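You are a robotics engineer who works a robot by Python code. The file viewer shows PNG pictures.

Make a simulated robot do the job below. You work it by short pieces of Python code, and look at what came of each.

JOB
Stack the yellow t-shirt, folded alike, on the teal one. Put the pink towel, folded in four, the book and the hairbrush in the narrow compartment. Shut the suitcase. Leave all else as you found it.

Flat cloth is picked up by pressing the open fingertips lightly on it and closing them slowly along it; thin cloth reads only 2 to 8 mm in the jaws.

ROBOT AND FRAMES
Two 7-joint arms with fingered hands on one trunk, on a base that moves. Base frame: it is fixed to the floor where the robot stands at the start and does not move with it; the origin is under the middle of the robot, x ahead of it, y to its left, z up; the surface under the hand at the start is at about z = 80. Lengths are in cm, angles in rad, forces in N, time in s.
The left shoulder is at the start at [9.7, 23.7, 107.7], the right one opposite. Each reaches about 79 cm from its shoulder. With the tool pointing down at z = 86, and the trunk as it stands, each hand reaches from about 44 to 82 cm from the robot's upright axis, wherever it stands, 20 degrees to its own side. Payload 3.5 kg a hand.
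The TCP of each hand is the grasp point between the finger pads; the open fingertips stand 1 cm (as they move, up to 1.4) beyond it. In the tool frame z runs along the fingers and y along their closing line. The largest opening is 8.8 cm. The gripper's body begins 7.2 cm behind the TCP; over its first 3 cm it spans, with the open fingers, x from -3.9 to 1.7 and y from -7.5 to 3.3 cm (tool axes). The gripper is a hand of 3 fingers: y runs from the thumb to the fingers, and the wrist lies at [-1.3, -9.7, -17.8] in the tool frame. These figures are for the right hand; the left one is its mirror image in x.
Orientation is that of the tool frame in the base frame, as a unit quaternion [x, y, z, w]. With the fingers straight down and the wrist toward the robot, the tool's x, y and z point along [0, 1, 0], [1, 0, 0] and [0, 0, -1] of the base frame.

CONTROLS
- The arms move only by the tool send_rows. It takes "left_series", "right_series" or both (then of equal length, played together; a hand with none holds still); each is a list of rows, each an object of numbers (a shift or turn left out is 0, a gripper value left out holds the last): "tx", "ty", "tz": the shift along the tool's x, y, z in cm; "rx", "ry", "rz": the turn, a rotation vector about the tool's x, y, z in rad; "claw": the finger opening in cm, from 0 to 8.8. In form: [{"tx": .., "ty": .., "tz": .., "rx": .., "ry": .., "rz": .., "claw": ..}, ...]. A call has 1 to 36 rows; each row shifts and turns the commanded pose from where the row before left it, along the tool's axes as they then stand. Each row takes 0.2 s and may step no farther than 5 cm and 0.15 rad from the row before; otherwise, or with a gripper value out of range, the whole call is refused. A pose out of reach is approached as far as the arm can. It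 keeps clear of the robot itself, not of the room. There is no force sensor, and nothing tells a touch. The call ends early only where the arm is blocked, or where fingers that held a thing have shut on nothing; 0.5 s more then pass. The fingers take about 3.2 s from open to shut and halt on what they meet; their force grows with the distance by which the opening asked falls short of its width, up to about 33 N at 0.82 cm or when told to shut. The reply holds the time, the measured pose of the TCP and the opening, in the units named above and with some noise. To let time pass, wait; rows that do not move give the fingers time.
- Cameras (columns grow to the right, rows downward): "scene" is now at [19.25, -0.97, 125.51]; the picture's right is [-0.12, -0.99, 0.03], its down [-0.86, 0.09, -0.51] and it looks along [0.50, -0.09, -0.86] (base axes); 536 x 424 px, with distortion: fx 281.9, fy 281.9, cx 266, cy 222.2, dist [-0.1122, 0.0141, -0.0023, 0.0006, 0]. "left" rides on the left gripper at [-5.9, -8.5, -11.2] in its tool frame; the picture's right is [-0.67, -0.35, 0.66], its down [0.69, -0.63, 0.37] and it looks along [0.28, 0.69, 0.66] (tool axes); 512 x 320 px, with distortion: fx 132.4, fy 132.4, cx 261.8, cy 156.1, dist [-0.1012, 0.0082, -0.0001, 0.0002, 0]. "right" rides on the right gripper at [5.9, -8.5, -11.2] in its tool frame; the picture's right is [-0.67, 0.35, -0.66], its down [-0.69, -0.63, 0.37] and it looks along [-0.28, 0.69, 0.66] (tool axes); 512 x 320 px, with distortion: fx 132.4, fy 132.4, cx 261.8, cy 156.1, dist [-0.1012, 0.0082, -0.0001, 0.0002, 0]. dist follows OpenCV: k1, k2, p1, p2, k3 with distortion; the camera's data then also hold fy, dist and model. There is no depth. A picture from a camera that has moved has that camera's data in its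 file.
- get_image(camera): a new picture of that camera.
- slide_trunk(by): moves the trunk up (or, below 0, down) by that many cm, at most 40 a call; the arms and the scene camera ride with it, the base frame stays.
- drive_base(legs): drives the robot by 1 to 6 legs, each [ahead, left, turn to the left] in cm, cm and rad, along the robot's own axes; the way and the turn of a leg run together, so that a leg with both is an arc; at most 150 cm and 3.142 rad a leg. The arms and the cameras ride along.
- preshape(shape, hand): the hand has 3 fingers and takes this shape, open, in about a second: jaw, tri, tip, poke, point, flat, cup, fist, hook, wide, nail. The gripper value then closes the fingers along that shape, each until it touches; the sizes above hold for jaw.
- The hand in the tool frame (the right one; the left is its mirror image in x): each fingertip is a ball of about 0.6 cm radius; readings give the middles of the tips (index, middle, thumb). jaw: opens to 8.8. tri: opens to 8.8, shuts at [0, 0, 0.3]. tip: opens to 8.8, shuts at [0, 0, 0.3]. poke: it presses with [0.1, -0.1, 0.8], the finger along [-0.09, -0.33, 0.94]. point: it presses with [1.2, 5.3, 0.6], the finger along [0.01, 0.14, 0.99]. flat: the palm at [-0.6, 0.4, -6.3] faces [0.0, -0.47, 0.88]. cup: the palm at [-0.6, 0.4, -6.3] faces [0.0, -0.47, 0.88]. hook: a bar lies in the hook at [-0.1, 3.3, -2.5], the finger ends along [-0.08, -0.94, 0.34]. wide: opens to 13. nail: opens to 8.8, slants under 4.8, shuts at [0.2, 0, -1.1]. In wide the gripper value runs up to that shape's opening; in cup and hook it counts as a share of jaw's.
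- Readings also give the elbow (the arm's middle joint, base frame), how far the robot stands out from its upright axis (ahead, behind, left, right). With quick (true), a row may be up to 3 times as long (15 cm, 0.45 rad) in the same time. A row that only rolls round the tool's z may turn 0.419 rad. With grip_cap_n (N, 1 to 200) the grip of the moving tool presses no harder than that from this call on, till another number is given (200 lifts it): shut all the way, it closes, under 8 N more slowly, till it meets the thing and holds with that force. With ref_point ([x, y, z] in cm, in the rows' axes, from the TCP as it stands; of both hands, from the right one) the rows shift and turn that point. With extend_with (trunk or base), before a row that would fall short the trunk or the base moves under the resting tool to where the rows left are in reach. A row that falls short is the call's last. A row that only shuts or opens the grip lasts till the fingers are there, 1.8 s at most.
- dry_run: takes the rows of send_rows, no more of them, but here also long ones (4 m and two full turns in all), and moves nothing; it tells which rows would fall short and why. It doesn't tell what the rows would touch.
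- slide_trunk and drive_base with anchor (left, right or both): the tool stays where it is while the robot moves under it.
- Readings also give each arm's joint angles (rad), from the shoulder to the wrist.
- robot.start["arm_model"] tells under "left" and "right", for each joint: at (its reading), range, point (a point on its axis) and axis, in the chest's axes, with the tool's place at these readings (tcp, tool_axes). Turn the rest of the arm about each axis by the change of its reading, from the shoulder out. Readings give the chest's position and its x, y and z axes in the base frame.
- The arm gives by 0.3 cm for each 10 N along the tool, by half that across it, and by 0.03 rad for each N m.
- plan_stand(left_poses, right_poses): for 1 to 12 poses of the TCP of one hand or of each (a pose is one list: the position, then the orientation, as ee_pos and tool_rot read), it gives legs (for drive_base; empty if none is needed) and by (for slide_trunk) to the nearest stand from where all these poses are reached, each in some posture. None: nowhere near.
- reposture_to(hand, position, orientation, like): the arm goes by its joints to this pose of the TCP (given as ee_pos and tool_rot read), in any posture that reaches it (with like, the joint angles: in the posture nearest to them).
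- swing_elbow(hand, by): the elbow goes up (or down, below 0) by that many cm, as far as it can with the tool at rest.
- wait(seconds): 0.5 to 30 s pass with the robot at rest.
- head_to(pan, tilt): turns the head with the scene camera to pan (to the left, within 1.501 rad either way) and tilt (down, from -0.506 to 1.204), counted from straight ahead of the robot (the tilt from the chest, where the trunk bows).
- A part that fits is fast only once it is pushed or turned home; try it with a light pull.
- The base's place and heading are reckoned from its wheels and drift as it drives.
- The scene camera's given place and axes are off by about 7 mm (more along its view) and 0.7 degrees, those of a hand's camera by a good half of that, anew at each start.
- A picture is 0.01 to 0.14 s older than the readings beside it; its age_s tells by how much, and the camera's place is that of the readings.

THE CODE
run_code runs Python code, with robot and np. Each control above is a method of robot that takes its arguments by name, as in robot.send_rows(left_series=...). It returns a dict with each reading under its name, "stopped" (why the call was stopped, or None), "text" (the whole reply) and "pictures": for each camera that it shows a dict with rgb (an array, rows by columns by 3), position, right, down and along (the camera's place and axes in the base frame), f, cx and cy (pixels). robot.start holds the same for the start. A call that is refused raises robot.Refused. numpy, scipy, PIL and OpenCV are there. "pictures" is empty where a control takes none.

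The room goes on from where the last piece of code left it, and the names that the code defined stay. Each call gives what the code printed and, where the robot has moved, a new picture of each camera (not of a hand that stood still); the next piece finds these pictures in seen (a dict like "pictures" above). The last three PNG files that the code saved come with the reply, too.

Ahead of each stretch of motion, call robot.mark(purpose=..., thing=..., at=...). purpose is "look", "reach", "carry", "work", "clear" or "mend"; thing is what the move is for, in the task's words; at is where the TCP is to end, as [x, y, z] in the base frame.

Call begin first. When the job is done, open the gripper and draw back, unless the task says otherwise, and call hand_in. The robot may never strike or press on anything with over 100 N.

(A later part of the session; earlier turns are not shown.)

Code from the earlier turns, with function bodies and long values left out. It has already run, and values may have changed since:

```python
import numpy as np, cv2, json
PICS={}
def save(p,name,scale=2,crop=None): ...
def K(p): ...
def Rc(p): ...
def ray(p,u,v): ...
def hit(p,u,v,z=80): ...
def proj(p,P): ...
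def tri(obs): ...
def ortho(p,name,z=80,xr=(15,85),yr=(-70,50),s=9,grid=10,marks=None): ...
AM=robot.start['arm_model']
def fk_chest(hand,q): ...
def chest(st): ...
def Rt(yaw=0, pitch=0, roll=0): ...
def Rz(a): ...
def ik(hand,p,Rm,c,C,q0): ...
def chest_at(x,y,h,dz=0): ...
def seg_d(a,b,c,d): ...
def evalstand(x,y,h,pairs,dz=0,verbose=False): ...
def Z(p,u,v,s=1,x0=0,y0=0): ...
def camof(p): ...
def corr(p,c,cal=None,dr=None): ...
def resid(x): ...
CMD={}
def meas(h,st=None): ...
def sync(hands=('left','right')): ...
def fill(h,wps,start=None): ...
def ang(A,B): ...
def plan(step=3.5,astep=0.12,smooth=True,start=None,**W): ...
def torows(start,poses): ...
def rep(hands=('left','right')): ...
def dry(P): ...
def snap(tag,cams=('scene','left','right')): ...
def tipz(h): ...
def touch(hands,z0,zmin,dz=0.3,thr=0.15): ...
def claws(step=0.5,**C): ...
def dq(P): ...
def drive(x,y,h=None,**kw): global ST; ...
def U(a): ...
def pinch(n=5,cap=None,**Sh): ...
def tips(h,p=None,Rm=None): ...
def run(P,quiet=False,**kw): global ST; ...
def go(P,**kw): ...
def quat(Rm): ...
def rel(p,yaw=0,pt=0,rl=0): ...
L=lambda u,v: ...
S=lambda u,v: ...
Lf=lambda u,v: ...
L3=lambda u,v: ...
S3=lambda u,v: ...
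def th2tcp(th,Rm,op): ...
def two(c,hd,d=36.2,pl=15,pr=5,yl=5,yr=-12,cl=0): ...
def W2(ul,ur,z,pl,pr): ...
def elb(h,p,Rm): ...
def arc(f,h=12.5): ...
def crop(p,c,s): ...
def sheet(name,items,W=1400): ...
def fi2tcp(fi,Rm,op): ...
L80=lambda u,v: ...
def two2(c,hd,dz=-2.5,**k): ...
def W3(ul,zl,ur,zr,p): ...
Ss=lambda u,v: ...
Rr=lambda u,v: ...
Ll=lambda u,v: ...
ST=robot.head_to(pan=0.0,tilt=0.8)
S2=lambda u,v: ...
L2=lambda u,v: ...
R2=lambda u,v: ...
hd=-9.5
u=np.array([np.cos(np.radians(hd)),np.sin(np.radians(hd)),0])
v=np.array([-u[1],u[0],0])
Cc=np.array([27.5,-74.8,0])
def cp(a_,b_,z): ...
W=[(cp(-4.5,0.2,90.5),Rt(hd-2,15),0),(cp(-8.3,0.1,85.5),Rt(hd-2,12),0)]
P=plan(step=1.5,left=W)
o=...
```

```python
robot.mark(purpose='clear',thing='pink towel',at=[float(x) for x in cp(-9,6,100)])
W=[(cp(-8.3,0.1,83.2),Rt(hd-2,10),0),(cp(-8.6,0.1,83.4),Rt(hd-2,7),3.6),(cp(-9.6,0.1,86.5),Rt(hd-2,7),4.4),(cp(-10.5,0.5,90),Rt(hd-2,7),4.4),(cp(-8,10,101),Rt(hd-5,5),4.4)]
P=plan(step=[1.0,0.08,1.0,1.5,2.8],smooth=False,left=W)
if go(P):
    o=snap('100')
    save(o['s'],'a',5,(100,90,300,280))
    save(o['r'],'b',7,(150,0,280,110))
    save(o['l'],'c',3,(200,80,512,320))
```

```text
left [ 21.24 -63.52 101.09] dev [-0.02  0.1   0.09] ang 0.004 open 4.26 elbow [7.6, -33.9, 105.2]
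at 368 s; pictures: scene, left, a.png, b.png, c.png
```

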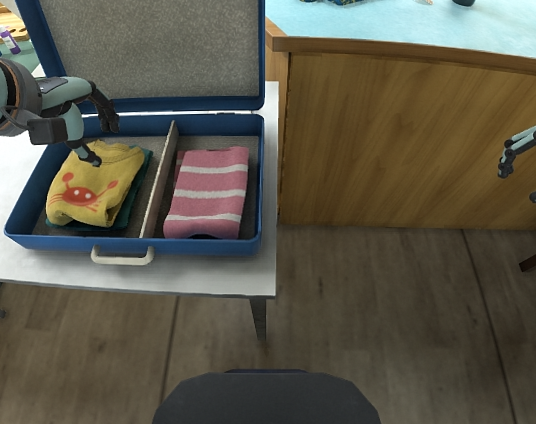

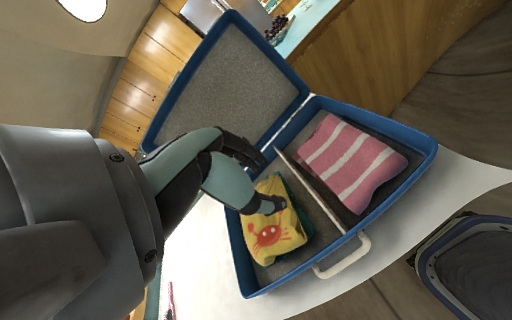

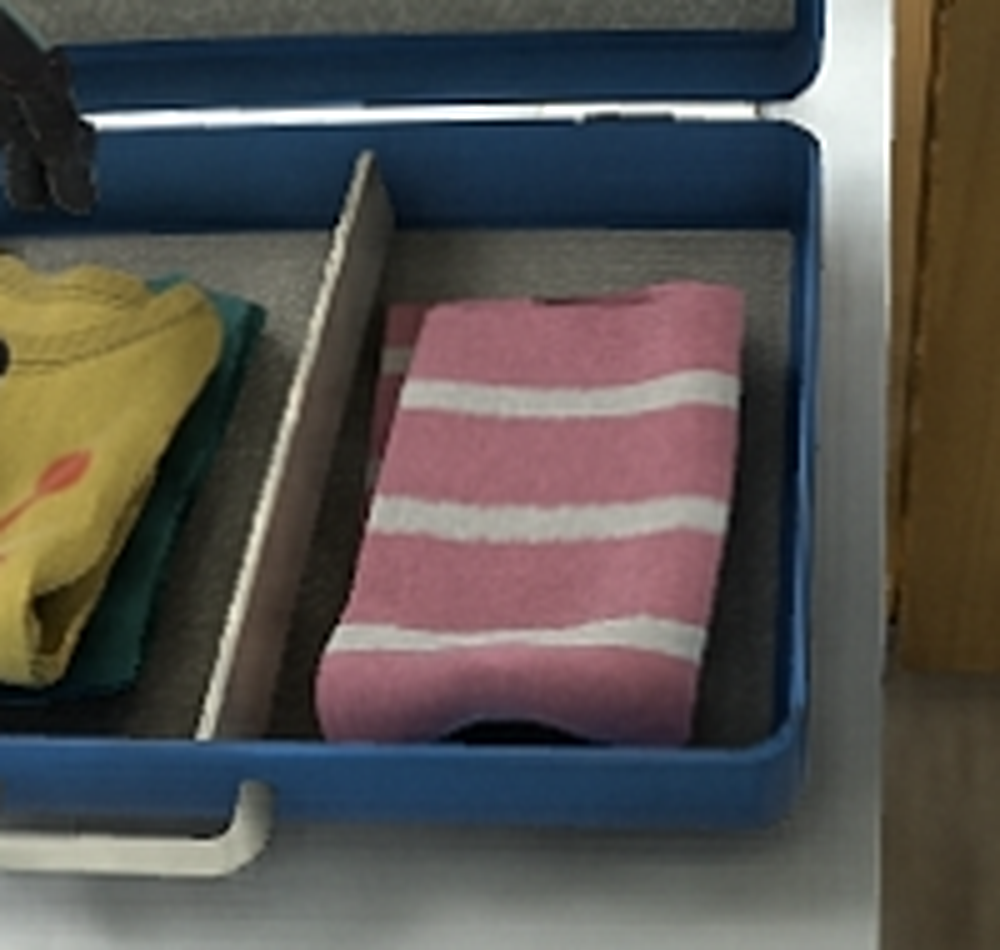

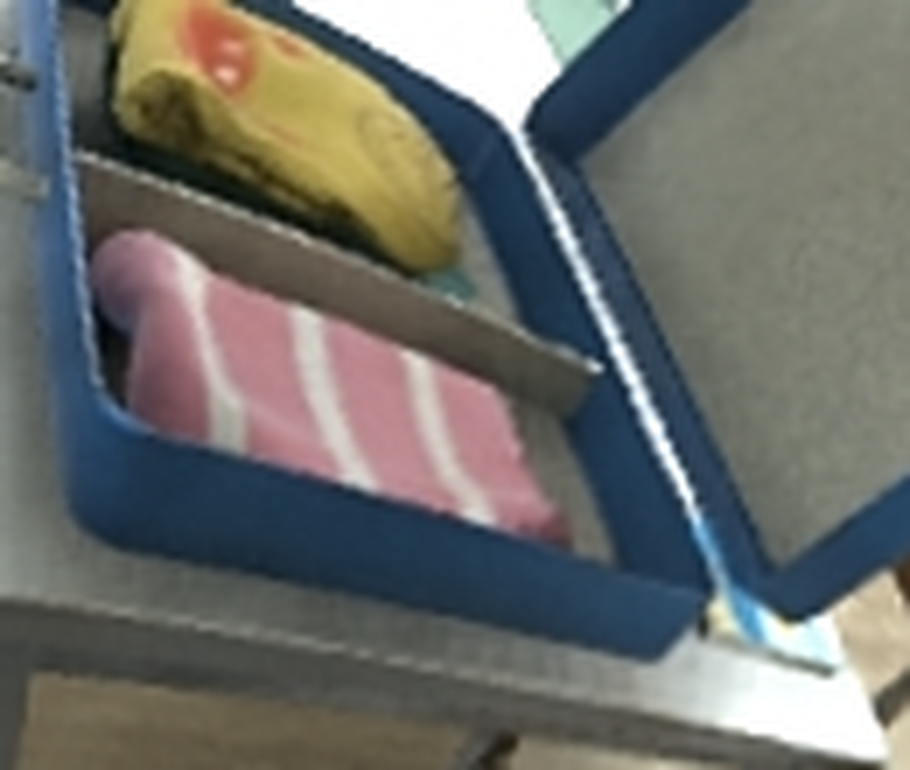

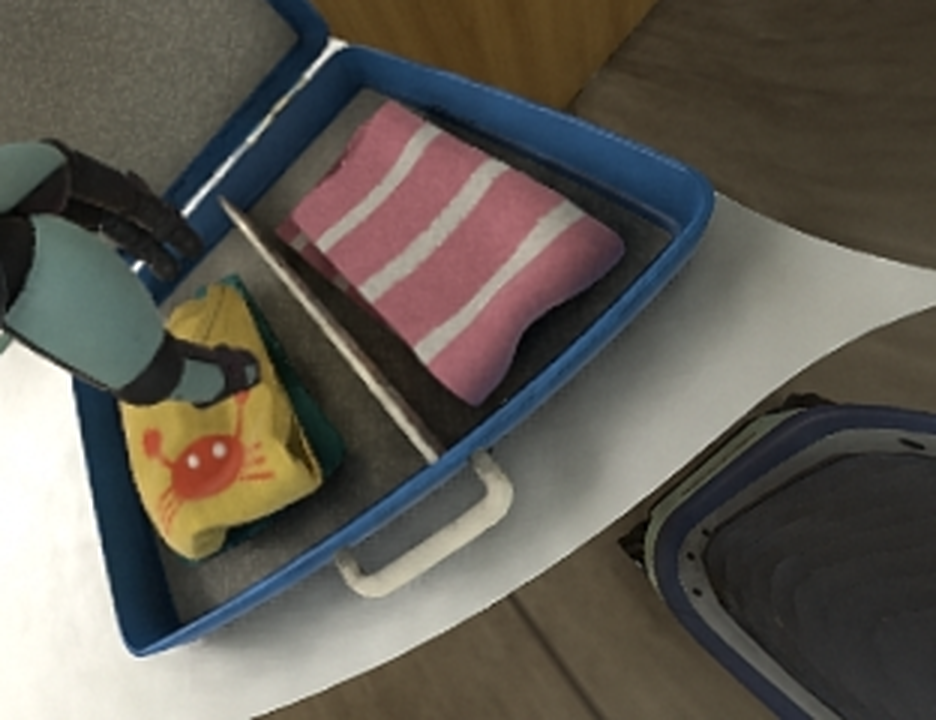

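```python
Rr=lambda u,v:Z(o['r'],u,v,7,150,0)
for n_,q_ in [('book near-right bottom',(705,635)),('book far-right bottom',(832,673)),('table far corner',(888,757)),('case far-right bottom',(655,660))]: print(n_,np.round(hit(*Rr(*q_),80),1))
l=PICS['l93'];print('book left edge',np.round(hit(*Z(l,172,378,12,235,80),80),1),np.round(hit(*Z(l,345,180,12,235,80),80),1))
l=PICS['l89'];print('book left edge',np.round(hit(*Z(l,790-604,340,12,215,55),80),1),np.round(hit(*Z(l,930-604,165,12,215,55),80),1))
s=PICS['s97']
for q_ in [(562,447),(1070,460),(1042,543)]: print('floor',np.round(hit(*Z(s,*q_,2),0),1))
print('island top corner',tri([Z(s,548,72,2),Z(PICS['r97'],583,197,2),Z(PICS['l97'],590,265,2)]))
for z in (88,90,92): print(z,np.round(hit(*Z(s,548,72,2),z),1),np.round(hit(*Z(s,1070,118,2),z),1))
print('lid top right',tri([Z(PICS['r97'],660,72,2),Z(PICS['l97'],505,195,2)]))
print('lid bottom right',tri([Z(PICS['r97'],528,174,2),Z(s,526,215,2)]))
save(o['r'],'a',16,(235,65,290,115))
```

```text
book near-right bottom [ 47.2 -84.3  80. ]
book far-right bottom [ 60.3 -86.5  80. ]
table far corner [ 61.6 -94.   80. ]
case far-right bottom [ 41.  -86.6  80. ]
book left edge [ 60.6 -82.2  80. ] [ 47.3 -80.4  80. ]
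book left edge [ 60.5 -85.3  80. ] [ 47.5 -83.7  80. ]
floor [ 62.7 -99.1   0. ]
floor [  34.8 -241.6    0. ]
floor [  14.2 -216.6    0. ]
island top corner (array([ 64.95791715, -94.31607204,  90.08023952]), [4.7, 3.7, 2.3])
88 [ 71.7 -95.1  88. ] [  56.5 -172.    88. ]
90 [ 67.5 -94.3  90. ] [  53.  -167.2   90. ]
92 [ 63.3 -93.5  92. ] [  49.6 -162.3   92. ]
lid top right (array([ 50.81901735, -88.95624621, 115.31678298]), [0.4, 0.4])
lid bottom right (array([ 44.94811411, -88.1802428 ,  86.47956849]), [2.9, 5.6])
at 368 s; pictures: a.png
```

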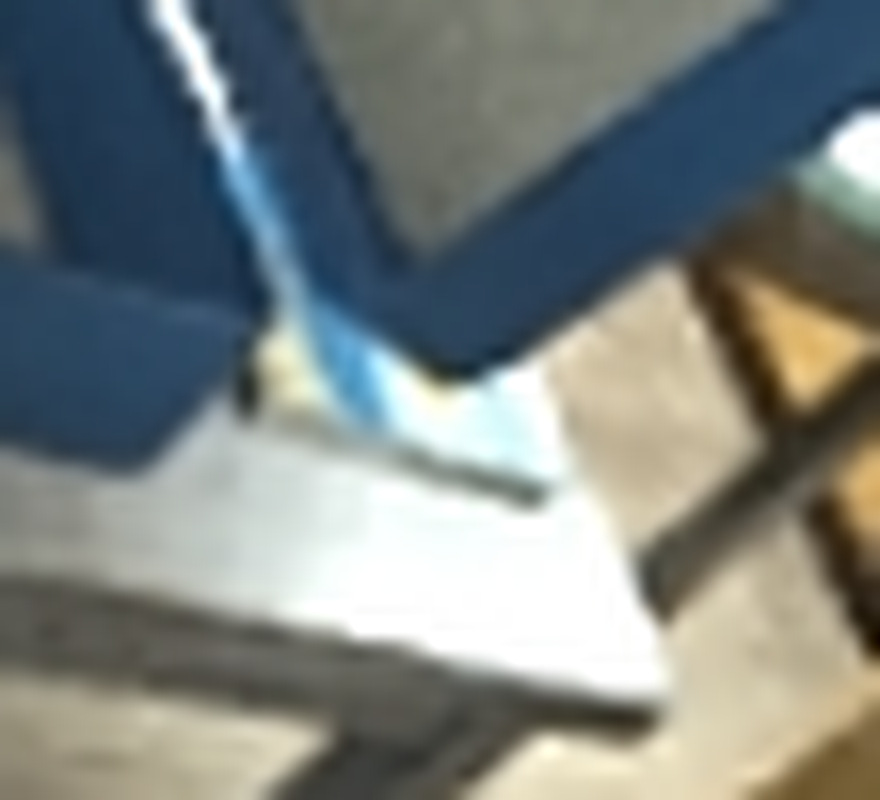

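```python
r_=PICS['r97'];b=np.array(ST['robot x, y, heading'])
for q_ in [(240,405),(200,265),(243,370),(0,478)]:
    X=hit(*Z(r_,*q_,2),3);print(np.round(Rz(-b[2])@(X-[b[0],b[1],0]),1))
print('leg',hit(*Z(r_,286,343,2),0),hit(*Z(r_,422,318,2),0))
def base_chest(x,y,h,dz=0):
    c,C=chest(ST);b=np.array(ST['robot x, y, heading']);Rd=Rz(h-b[2])
    return Rd@(c-[b[0],b[1],0])+[x,y,dz],Rd@C
c,C=base_chest(-3,-120,0.44)
q=np.array(ST['right_joint angles'])
for p_,Rm in [((50,-97,95),Rt(70,15)),((54,-84,82),Rt(75,25)),((52.5,-92,82),Rt(75,25)),((52,-97,82),Rt(70,45)),((52,-94,80.5),Rt(70,60)),((50,-100,95),Rt(70,60)),((27,-80,92),Rt(60,45))]:
    q,e,pts=ik('right',p_,Rm,c,C,q);print(np.round(q,2),round(e,2),np.round(pts[3],1),elb('right',p_,Rm))
print(np.round(AM['right']['range'],2))
```

```text
[ 20.  -17.5   3. ]
[15.3 29.5  3. ]
[22.7 -7.4  3. ]
[-16.  -18.5   3. ]
leg [  8.12250954 -83.37245342   0.        ] [ 59.32288908 -92.06279066   0.        ]
[ 1.48  0.9  -1.03  1.84  1.35 -1.05  0.86] 0.0 [  46.3 -139.1  106. ] [  46.4 -110.6  109.7]
[ 1.4   0.43 -1.16  1.12  1.18 -0.44  0.3 ] 0.0 [  43.  -127.3   98.2] [  51.  -100.1   94. ]
[ 1.21  0.67 -1.05  1.52  1.01 -0.56  0.48] 0.0 [  43.8 -136.2   95.9] [  49.5 -108.1   94. ]
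[ 0.74  0.62 -0.68  1.71  0.61 -0.32  0.35] 0.0 [  36.7 -142.7   86.2] [  46.6 -115.7   87.7]
[ 0.71  0.47 -0.69  1.48  0.42  0.15  0.15] 0.0 [  34.2 -139.4   83.6] [  46.3 -113.5   81. ]
[ 0.66  0.65 -0.46  2.02  0.59 -0.35  0.41] 0.0 [  35.6 -145.1   85.8] [  44.3 -119.5   95.5]
[ 0.61 -0.35 -0.84  1.76 -0.27 -1.11  0.78] 0.0 [  17.8 -121.5   82. ] [ 18.4 -97.5  97.7]
[[-1.15  2.97]
 [-0.4   2.57]
 [-2.57  2.57]
 [ 0.03  2.51]
 [-2.86  2.86]
 [-2.86  2.86]
 [-3.    3.  ]]
at 368 s; pictures: none, as the robot has not moved
```

```python
robot.mark(purpose='reach',thing='book',at=[54,-84,82])
def legs_to(pts):
    b=np.array(ST['robot x, y, heading']);L=[]
    for x,y,h in pts:
        dh=h-b[2];d=Rz(-b[2])[:2,:2]@(np.array([x,y])-b[:2])
        if abs(dh)>1e-3:
            V=np.array([[np.sin(dh),-(1-np.cos(dh))],[1-np.cos(dh),np.sin(dh)]])/dh;d=np.linalg.solve(V,d)
        L.append([float(d[0]),float(d[1]),float(dh)]);b=np.array([x,y,h])
    return L
def drives(pts,**kw):
    global ST
    cl={h:CMD[h][2] for h in CMD}
    ST=robot.drive_base(legs=legs_to(pts),**kw);sync()
    for h in cl: CMD[h]=(CMD[h][0],CMD[h][1],cl[h])
    print(ST['stopped'],ST['robot x, y, heading'])
drives([(-23,-110,0.1),(-4,-121,0.40)])
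rep()
o=snap('101')
save(o['s'],'a',2)
save(o['r'],'b',2)
save(o['l'],'c',2)
```

```text
None [-4.23, -121.41, 0.391]
left [ 29.83 -84.34 101.07] dev [0. 0. 0.] ang 0.000 open 4.26 elbow [2.6, -66.3, 105.3]
right [  45.2  -136.03  100.1 ] dev [0. 0. 0.] ang 0.000 open 3.46 elbow [20.3, -164.8, 123.0]
at 372 s; pictures: scene, right, left, a.png, b.png, c.png
```

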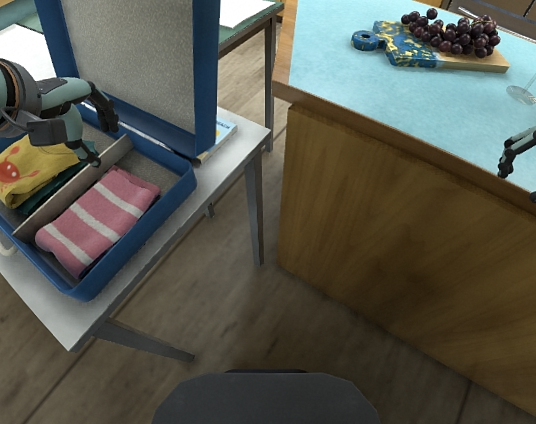

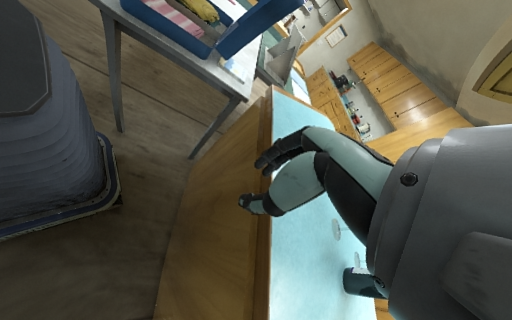

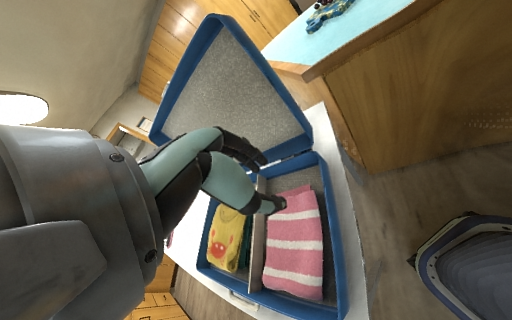

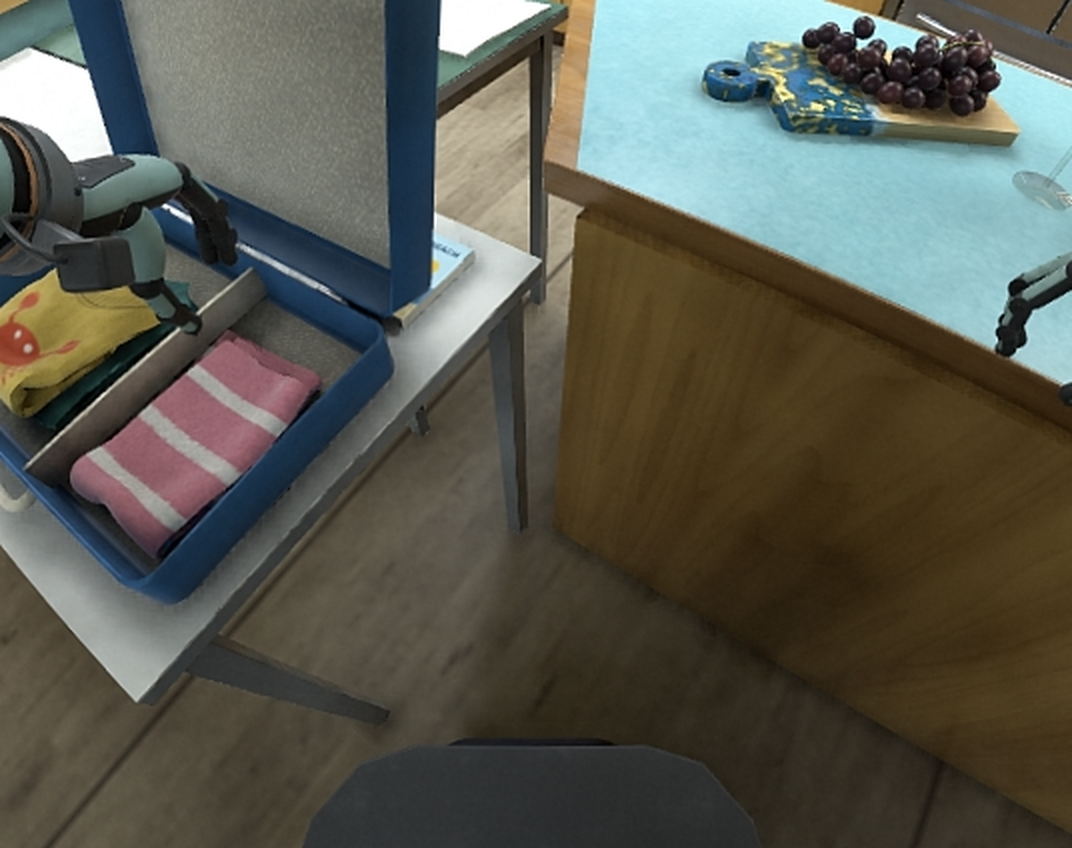

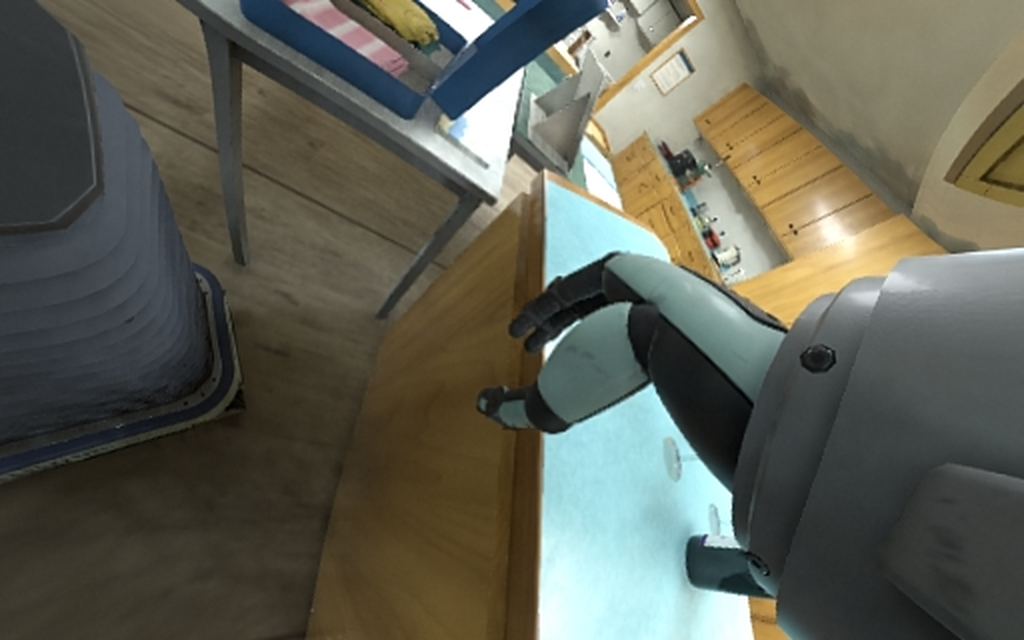

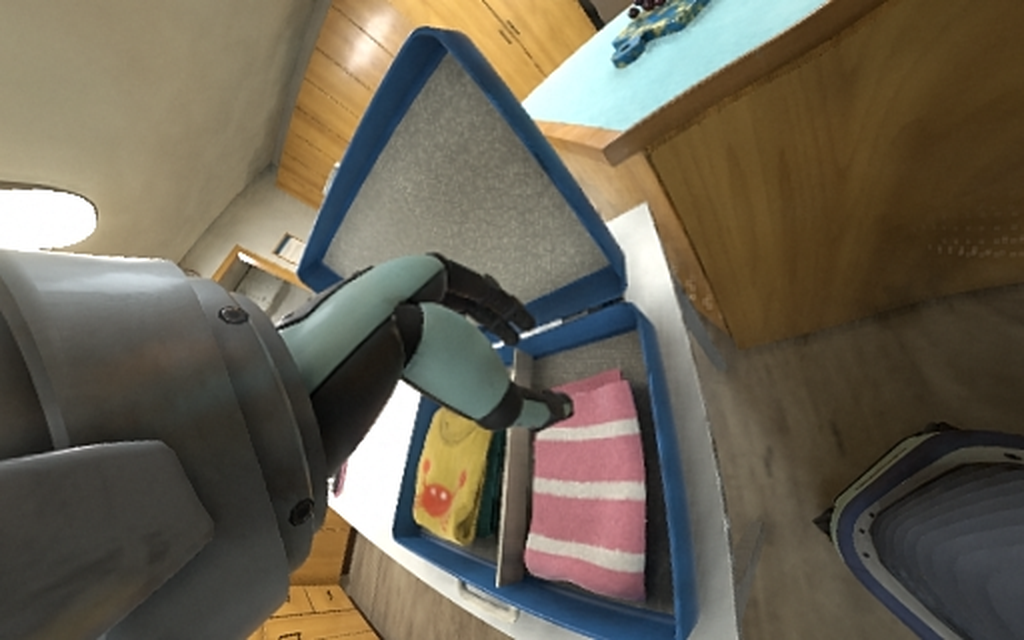

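```python
S2=lambda u,v:Z(o['s'],u,v,2);L2=lambda u,v:Z(o['l'],u,v,2);R2=lambda u,v:Z(o['r'],u,v,2)
print('table far corner',tri([S2(541,260),R2(495,197),L2(647,204)]),hit(*S2(541,260),80))
print('table near corner',hit(*S2(140,700),80))
print('island corner top',tri([S2(546,162),R2(541,172),L2(603,150)]))
print('island edge',hit(*S2(1060,402),90))
print('book far right top',tri([S2(474,249),R2(488,166)]))
print('book near right',tri([S2(400,322),R2(437,126)]))
print('lid back bottom right',tri([S2(431,288),R2(452,120)]))
print('lid front bottom right',tri([S2(392,314),R2(431,95)]))
print('lid top right',tri([L2(425,27),R2(604,3)]))
print('case far right rim',tri([S2(382,325),L2(635,303),R2(422,97)]))
print('case near right rim',tri([S2(138,588),L2(680,637)]))
save(o['r'],'a',12,(195,25,275,110))
save(o['s'],'b',12,(185,100,280,180))
```

```text
table far corner (array([ 60.64465354, -95.3381699 ,  80.73100022]), [1.7, 0.8, 0.2]) [ 61.95184217 -94.7802013   80.        ]
table near corner [  4.25388367 -83.74500062  80.        ]
island corner top (array([ 64.7058595 , -94.30939656,  90.67322974]), [1.7, 1.4, 1.1])
island edge [  54.1029352 -146.2939472   90.       ]
book far right top (array([ 58.67464062, -87.67973404,  81.44847567]), [1.7, 0.9])
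book near right (array([ 46.24284032, -84.91079925,  81.11279553]), [0.2, 0.1])
lid back bottom right (array([ 47.30499493, -88.95474561,  86.12159923]), [1.2, 0.7])
lid front bottom right (array([ 42.38298514, -87.61009501,  87.05756087]), [0.2, 0.1])
lid top right (array([ 54.37043293, -88.79550736, 115.29120836]), [6.5, 4.1])
case far right rim (array([ 41.15567725, -87.53059024,  86.05591688]), [3.7, 2.3, 0.8])
case near right rim (array([ 12.17738175, -82.24522986,  85.38846293]), [4.0, 4.1])
at 372 s; pictures: a.png, b.png
```

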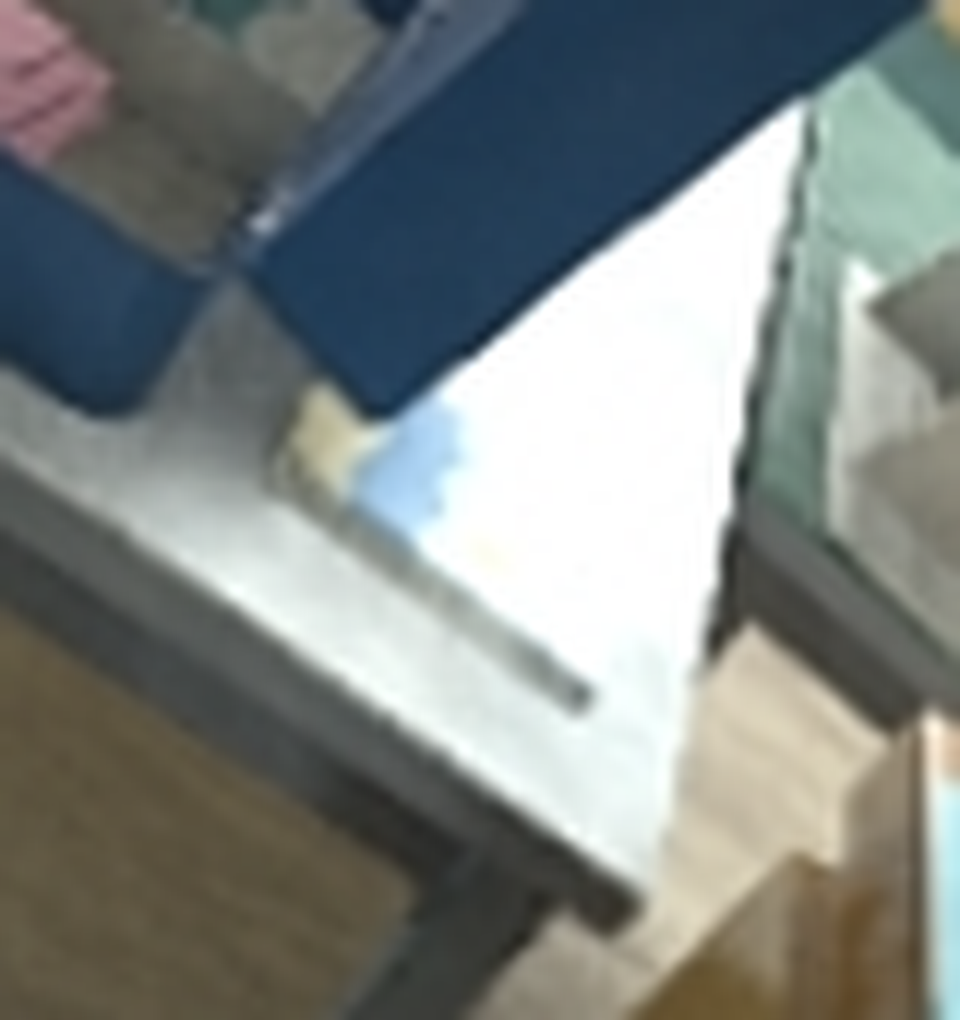

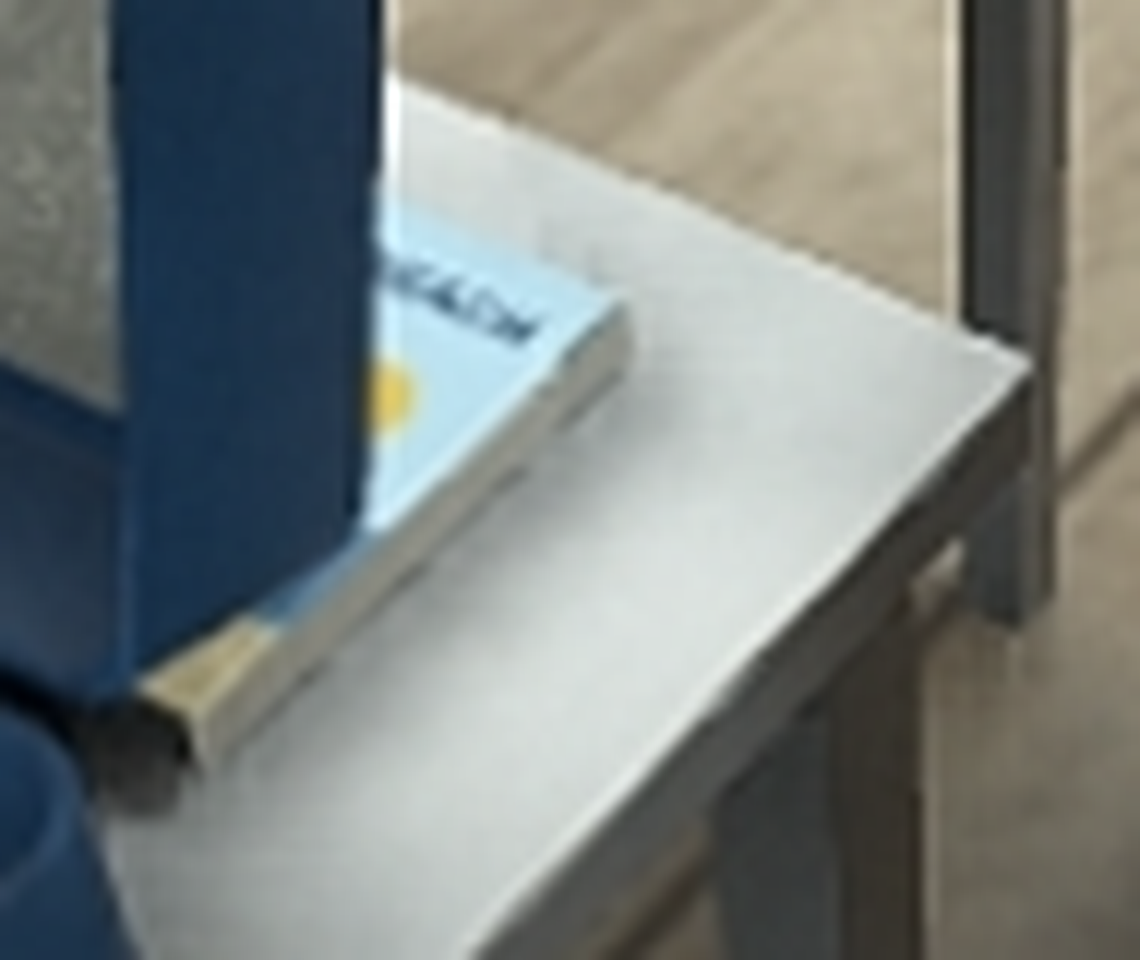

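```python
robot.mark(purpose='reach',thing='book',at=[53.3,-84.3,82.5])
Rd=Rt(78,25,5)
pl=CMD['left'][0]
P=plan(step=[3.5,2.5],right=[((49.5,-108,97),Rt(70,15,3),0.8),((53,-90,87.5),Rd,0)],left=[((22,-76,103),Rt(12,3),4.4),((16,-68,103),Rt(15,3),4.4)])
if go(P):
    o=snap('102')
    save(o['s'],'a',4,(140,60,400,280))
    save(o['r'],'b',4,(120,40,360,260))
```

```text
right [ 52.97 -89.99  87.43] dev [-0.03  0.01 -0.07] ang 0.002 open 0.0 elbow [41.1, -133.2, 96.5]
left [ 16.05 -68.   103.  ] dev [0.05 0.   0.  ] ang 0.004 open 4.26 elbow [-12.7, -67.8, 98.1]
at 377 s; pictures: scene, right, left, a.png, b.png
```

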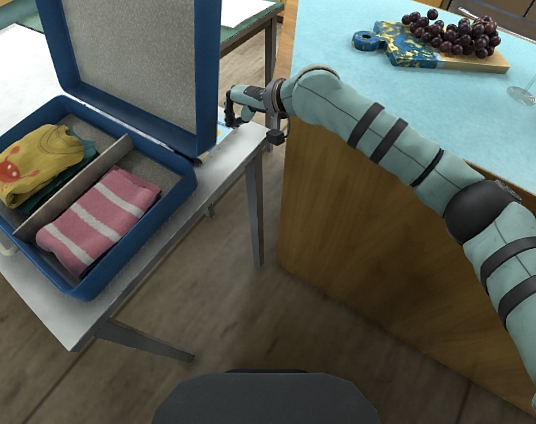

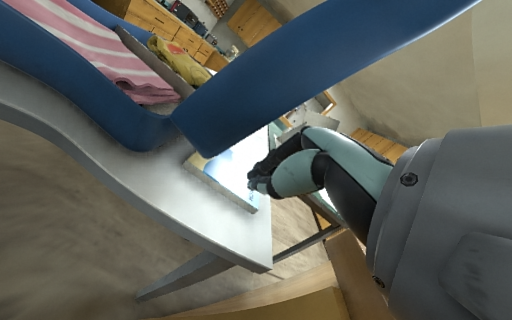

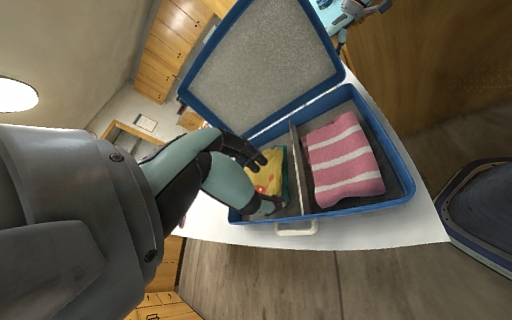

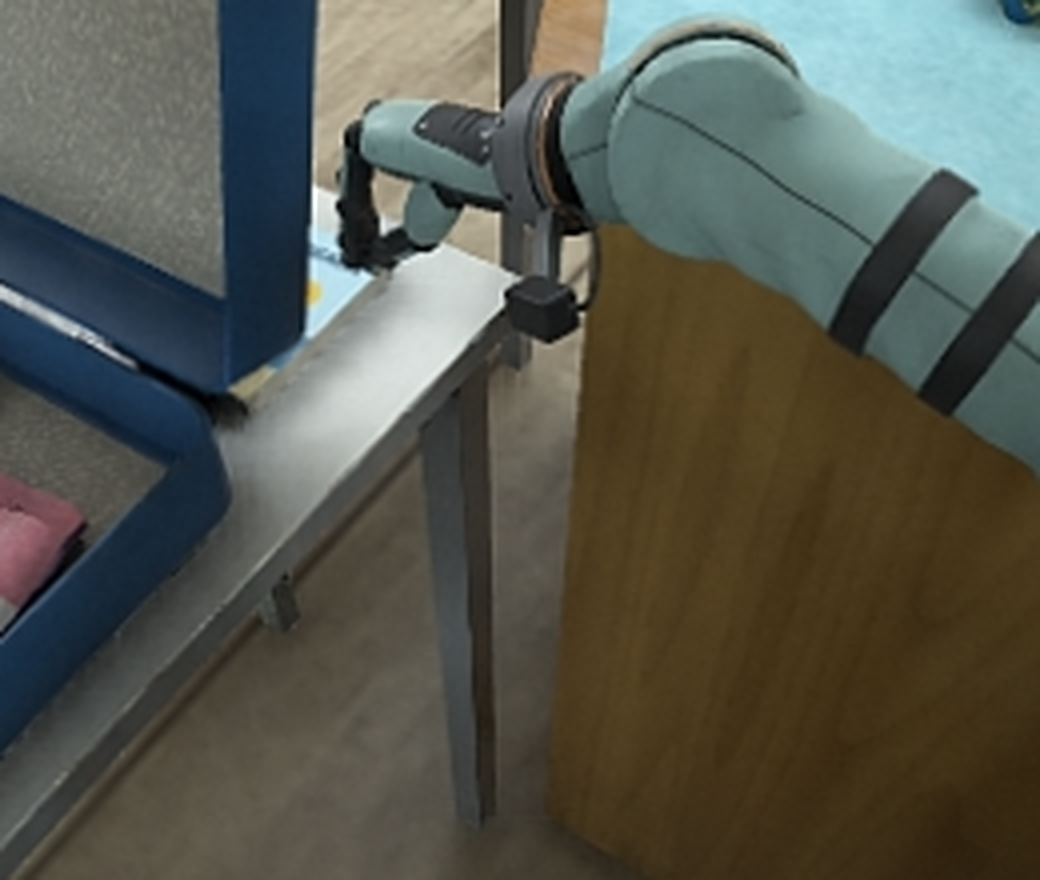

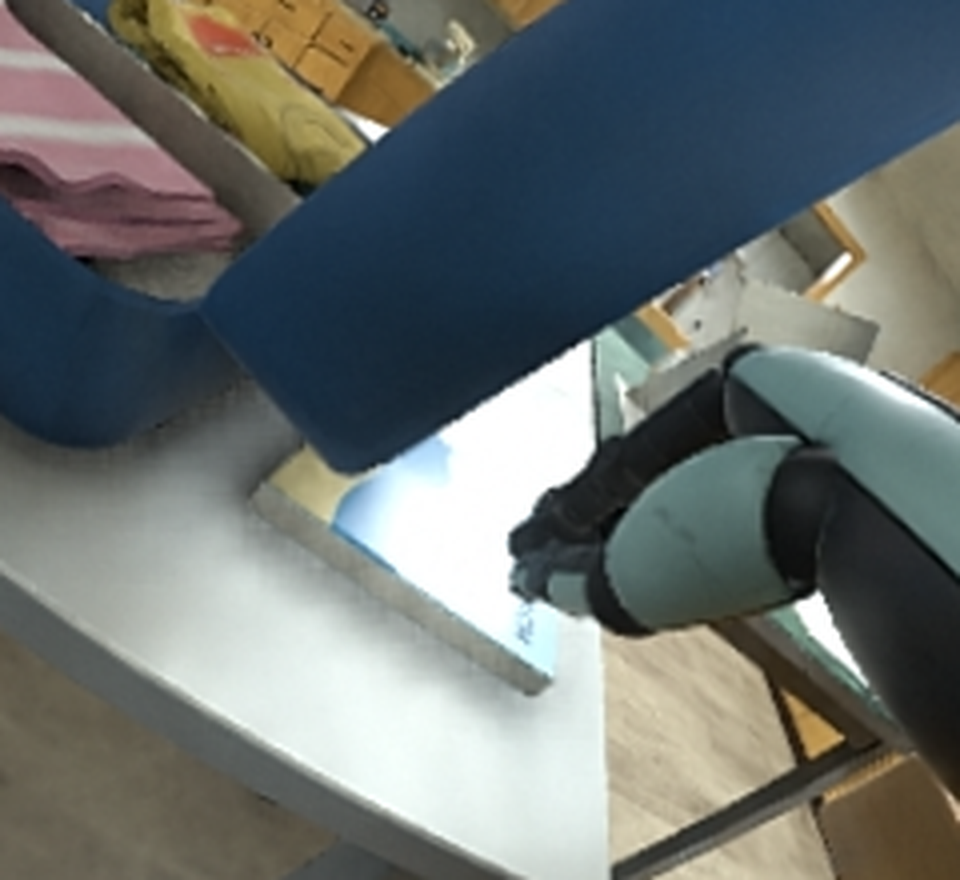

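```python
Rr=lambda u,v:Z(o['r'],u,v,4,120,40);S1=lambda u,v:Z(PICS['s101'],u,v,12,185,100)
print('near right bottom',hit(*Rr(252,505),80),'far right bottom',hit(*Rr(531,696),80))
print('near right top',tri([Rr(268,480),S1(190,718)]),'far right top',tri([Rr(552,680),S1(622,297)]))
print('far right bottom',tri([Rr(531,696),S1(628,362)]))
print('table edge',hit(*Rr(0,565),80),hit(*Rr(500,878),80),hit(*Rr(603,700),80),hit(*Rr(595,400),80))
print('lid back bottom',tri([Rr(350,474),S1(365,520)]))
for z in (81.5,):
    print('sea edge',hit(*Rr(440,435),z))
a_=o['r']['rgb'].astype(float);g=np.clip((a_-200)*255/55,0,255)
save(g,'a',10,(200,120,290,220))
ortho(o['r'],'b',81.5,(40,66),(-97,-70),30,2)
```

```text
near right bottom [ 46.15791764 -85.57697686  80.        ] far right bottom [ 59.00404157 -88.04062863  80.        ]
near right top (array([ 46.20898738, -85.27380484,  81.31050858]), [1.5, 1.0]) far right top (array([ 60.56099792, -86.57854496,  79.9157406 ]), [0.5, 0.4])
far right bottom (array([ 60.43914412, -86.66088034,  78.47167146]), [0.0, 0.0])
table edge [ 41.80090477 -91.70434868  80.        ] [ 57.19452471 -95.0964752   80.        ] [ 63.68371811 -86.53316013  80.        ] [ 73.22752428 -40.86751903  80.        ]
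lid back bottom (array([ 47.72255492, -88.74348732,  85.8396149 ]), [2.5, 1.3])
sea edge [ 52.14172123 -75.89739302  81.5       ]
at 377 s; pictures: a.png, b.png
```

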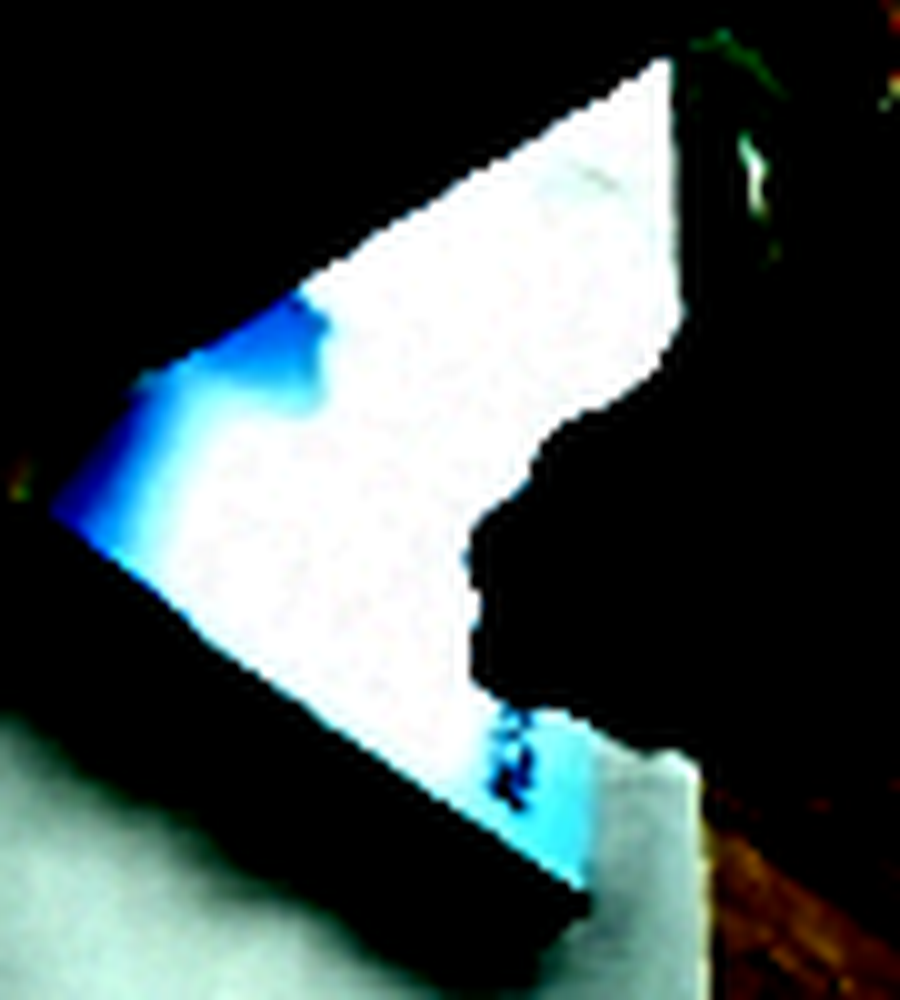

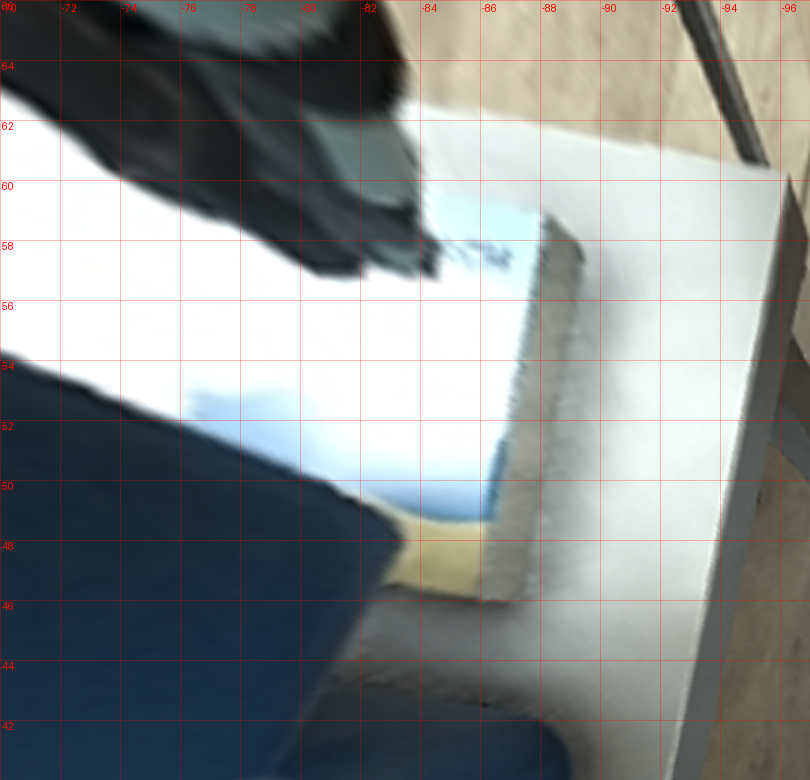

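```python
P=plan(step=[1.8,0.6],right=[((53.1,-84.6,84.2),Rd,0),((53.1,-84.3,82.6),Rd,0)])
go(P)
print(np.round(tips('right',*meas('right')),2))
o=snap('103')
save(o['r'],'b',4,(120,40,360,260))
```

```text
right [ 53.05 -84.33  82.65] dev [-0.05 -0.03  0.05] ang 0.002 open 0.0 elbow [38.3, -126.4, 95.8]
[[ 52.56 -83.72  82.49]
 [ 54.02 -84.21  82.34]
 [ 53.01 -84.4   82.37]]
at 381 s; pictures: scene, right, b.png
```

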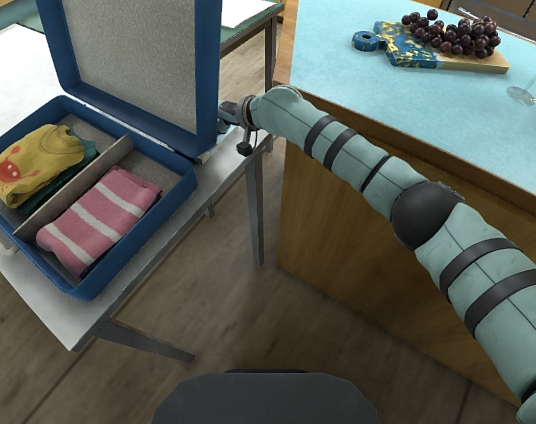

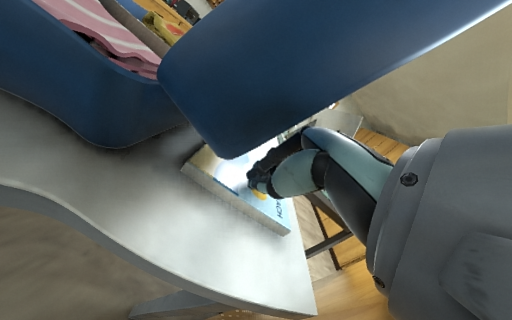

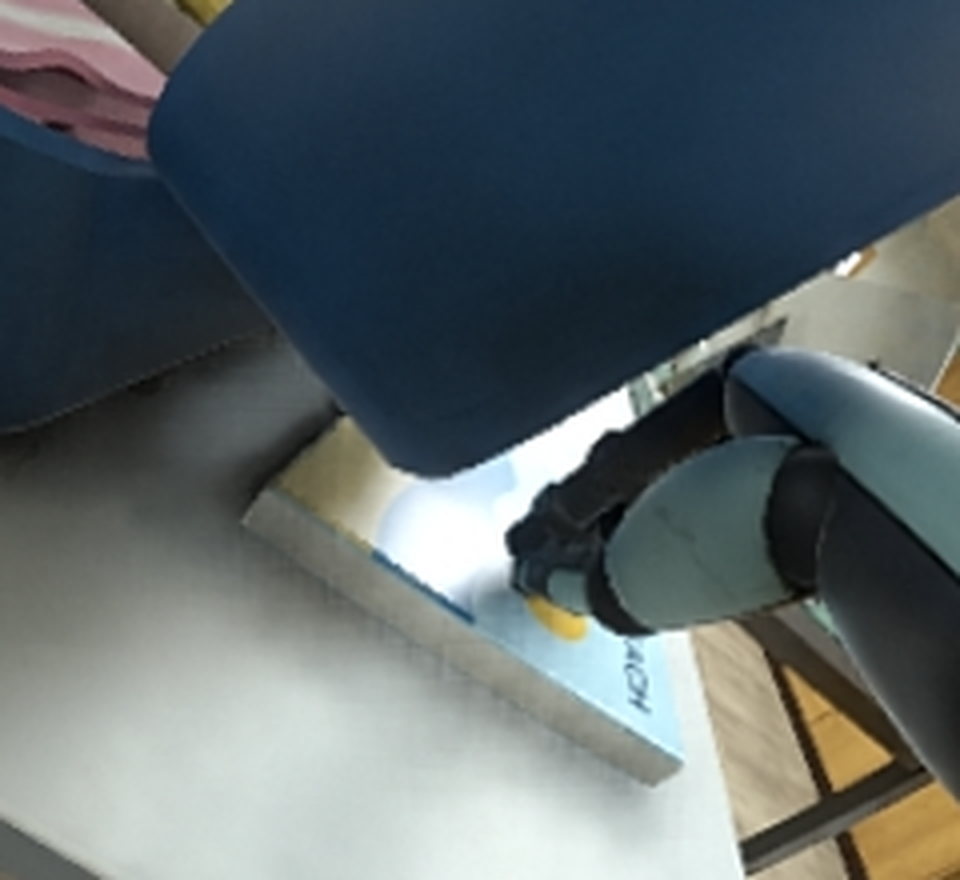

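```python
robot.mark(purpose='work',thing='book',at=[53.9,-90.3,82.3])
P=plan(step=[0.2,0.7],smooth=False,right=[((53.1,-84.3,82.25),Rd,0),((53.7,-88.8,82.25),Rd,0)])
run(P)
o=snap('104')
save(o['r'],'b',4,(120,40,360,260))
save(o['s'],'a',8,(180,90,300,190))
```

```text
right [ 53.7  -88.87  82.25] dev [ 0.   -0.07  0.  ] ang 0.004 open 0.0 elbow [39.5, -131.2, 94.3]
at 383 s; pictures: scene, right, b.png, a.png
```

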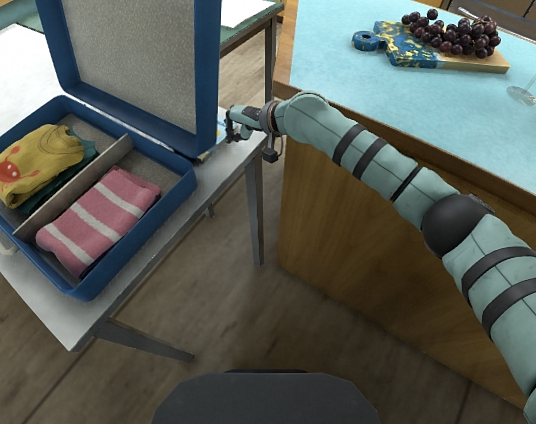

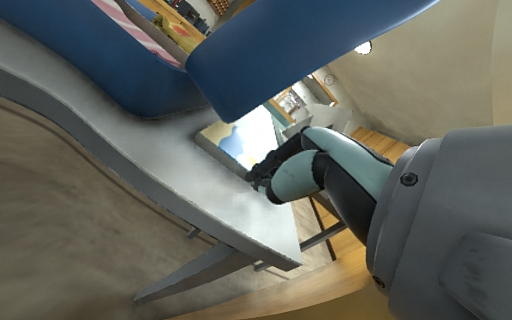

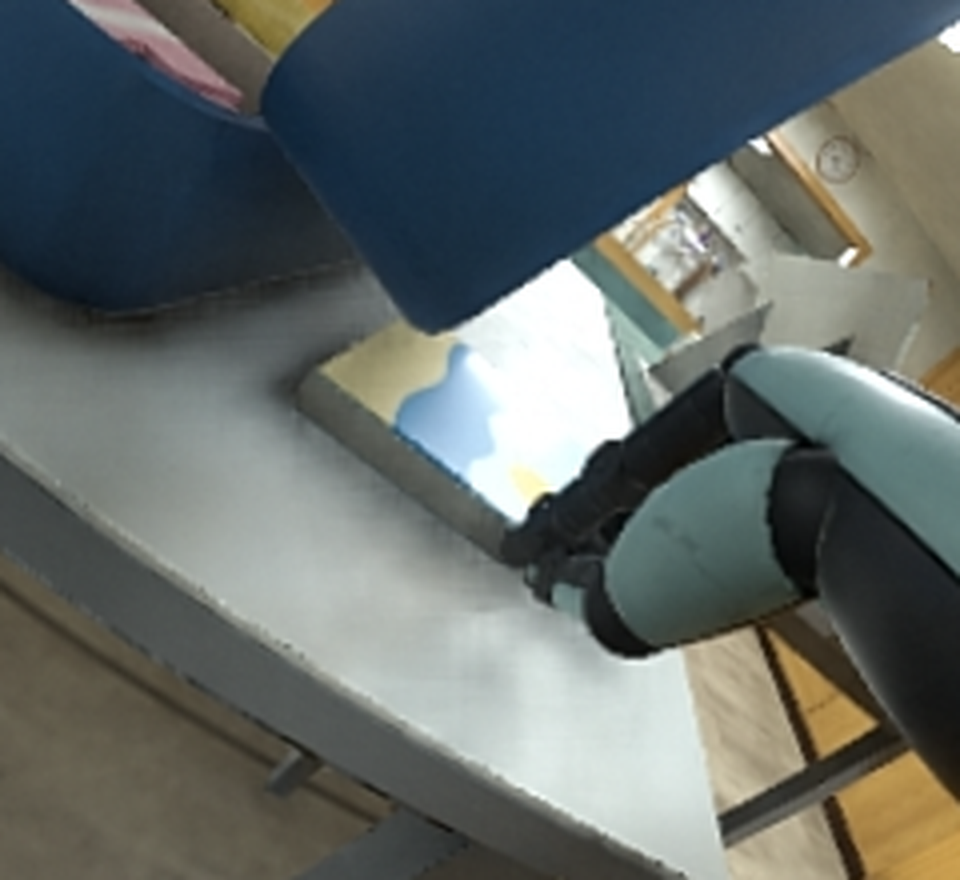

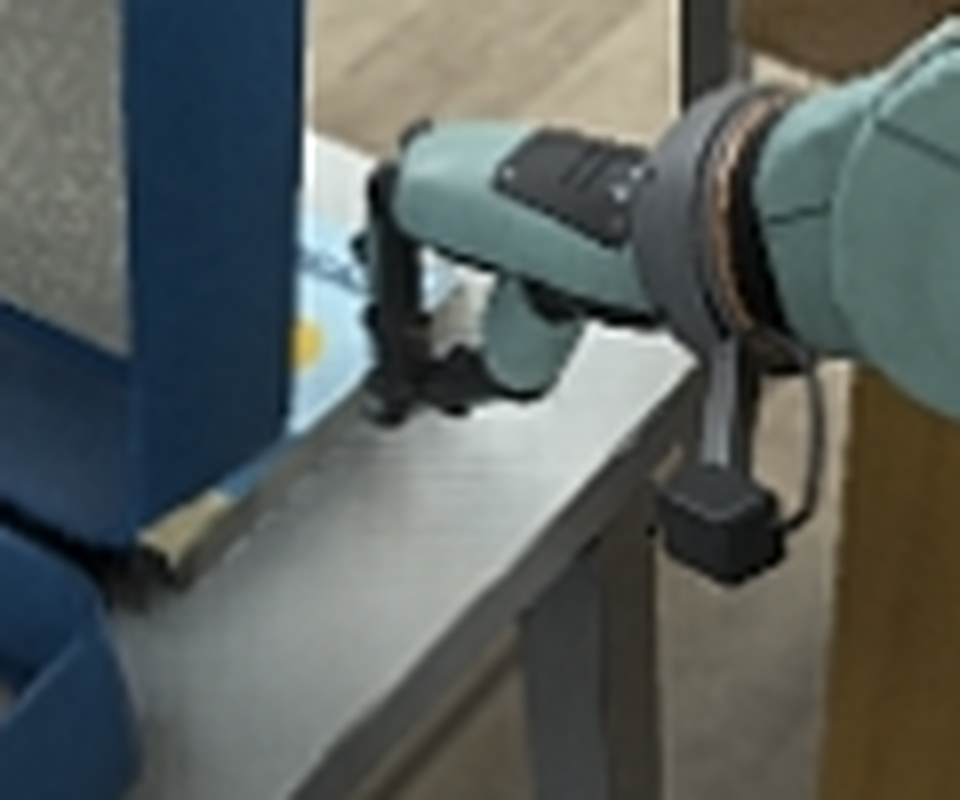

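```python
robot.mark(purpose='mend',thing='book',at=[53.1,-83.8,81.8])
P=plan(step=[1.0,1.8,0.6],smooth=False,right=[((53.6,-88.5,83.5),Rd,0),((53.1,-83.7,83.3),Rd,0),((53.1,-83.7,81.8),Rd,0)])
run(P)
print(np.round(tips('right',*meas('right')),2))
o=snap('105')
save(o['r'],'b',4,(120,40,360,260))
```

```text
right [ 53.09 -83.73  82.51] dev [-0.01 -0.03  0.71] ang 0.009 open 0.0 elbow [38.0, -125.5, 96.1]
[[ 52.45 -83.15  82.36]
 [ 54.17 -83.62  82.28]
 [ 53.27 -83.86  82.47]]
at 385 s; pictures: scene, right, b.png
```

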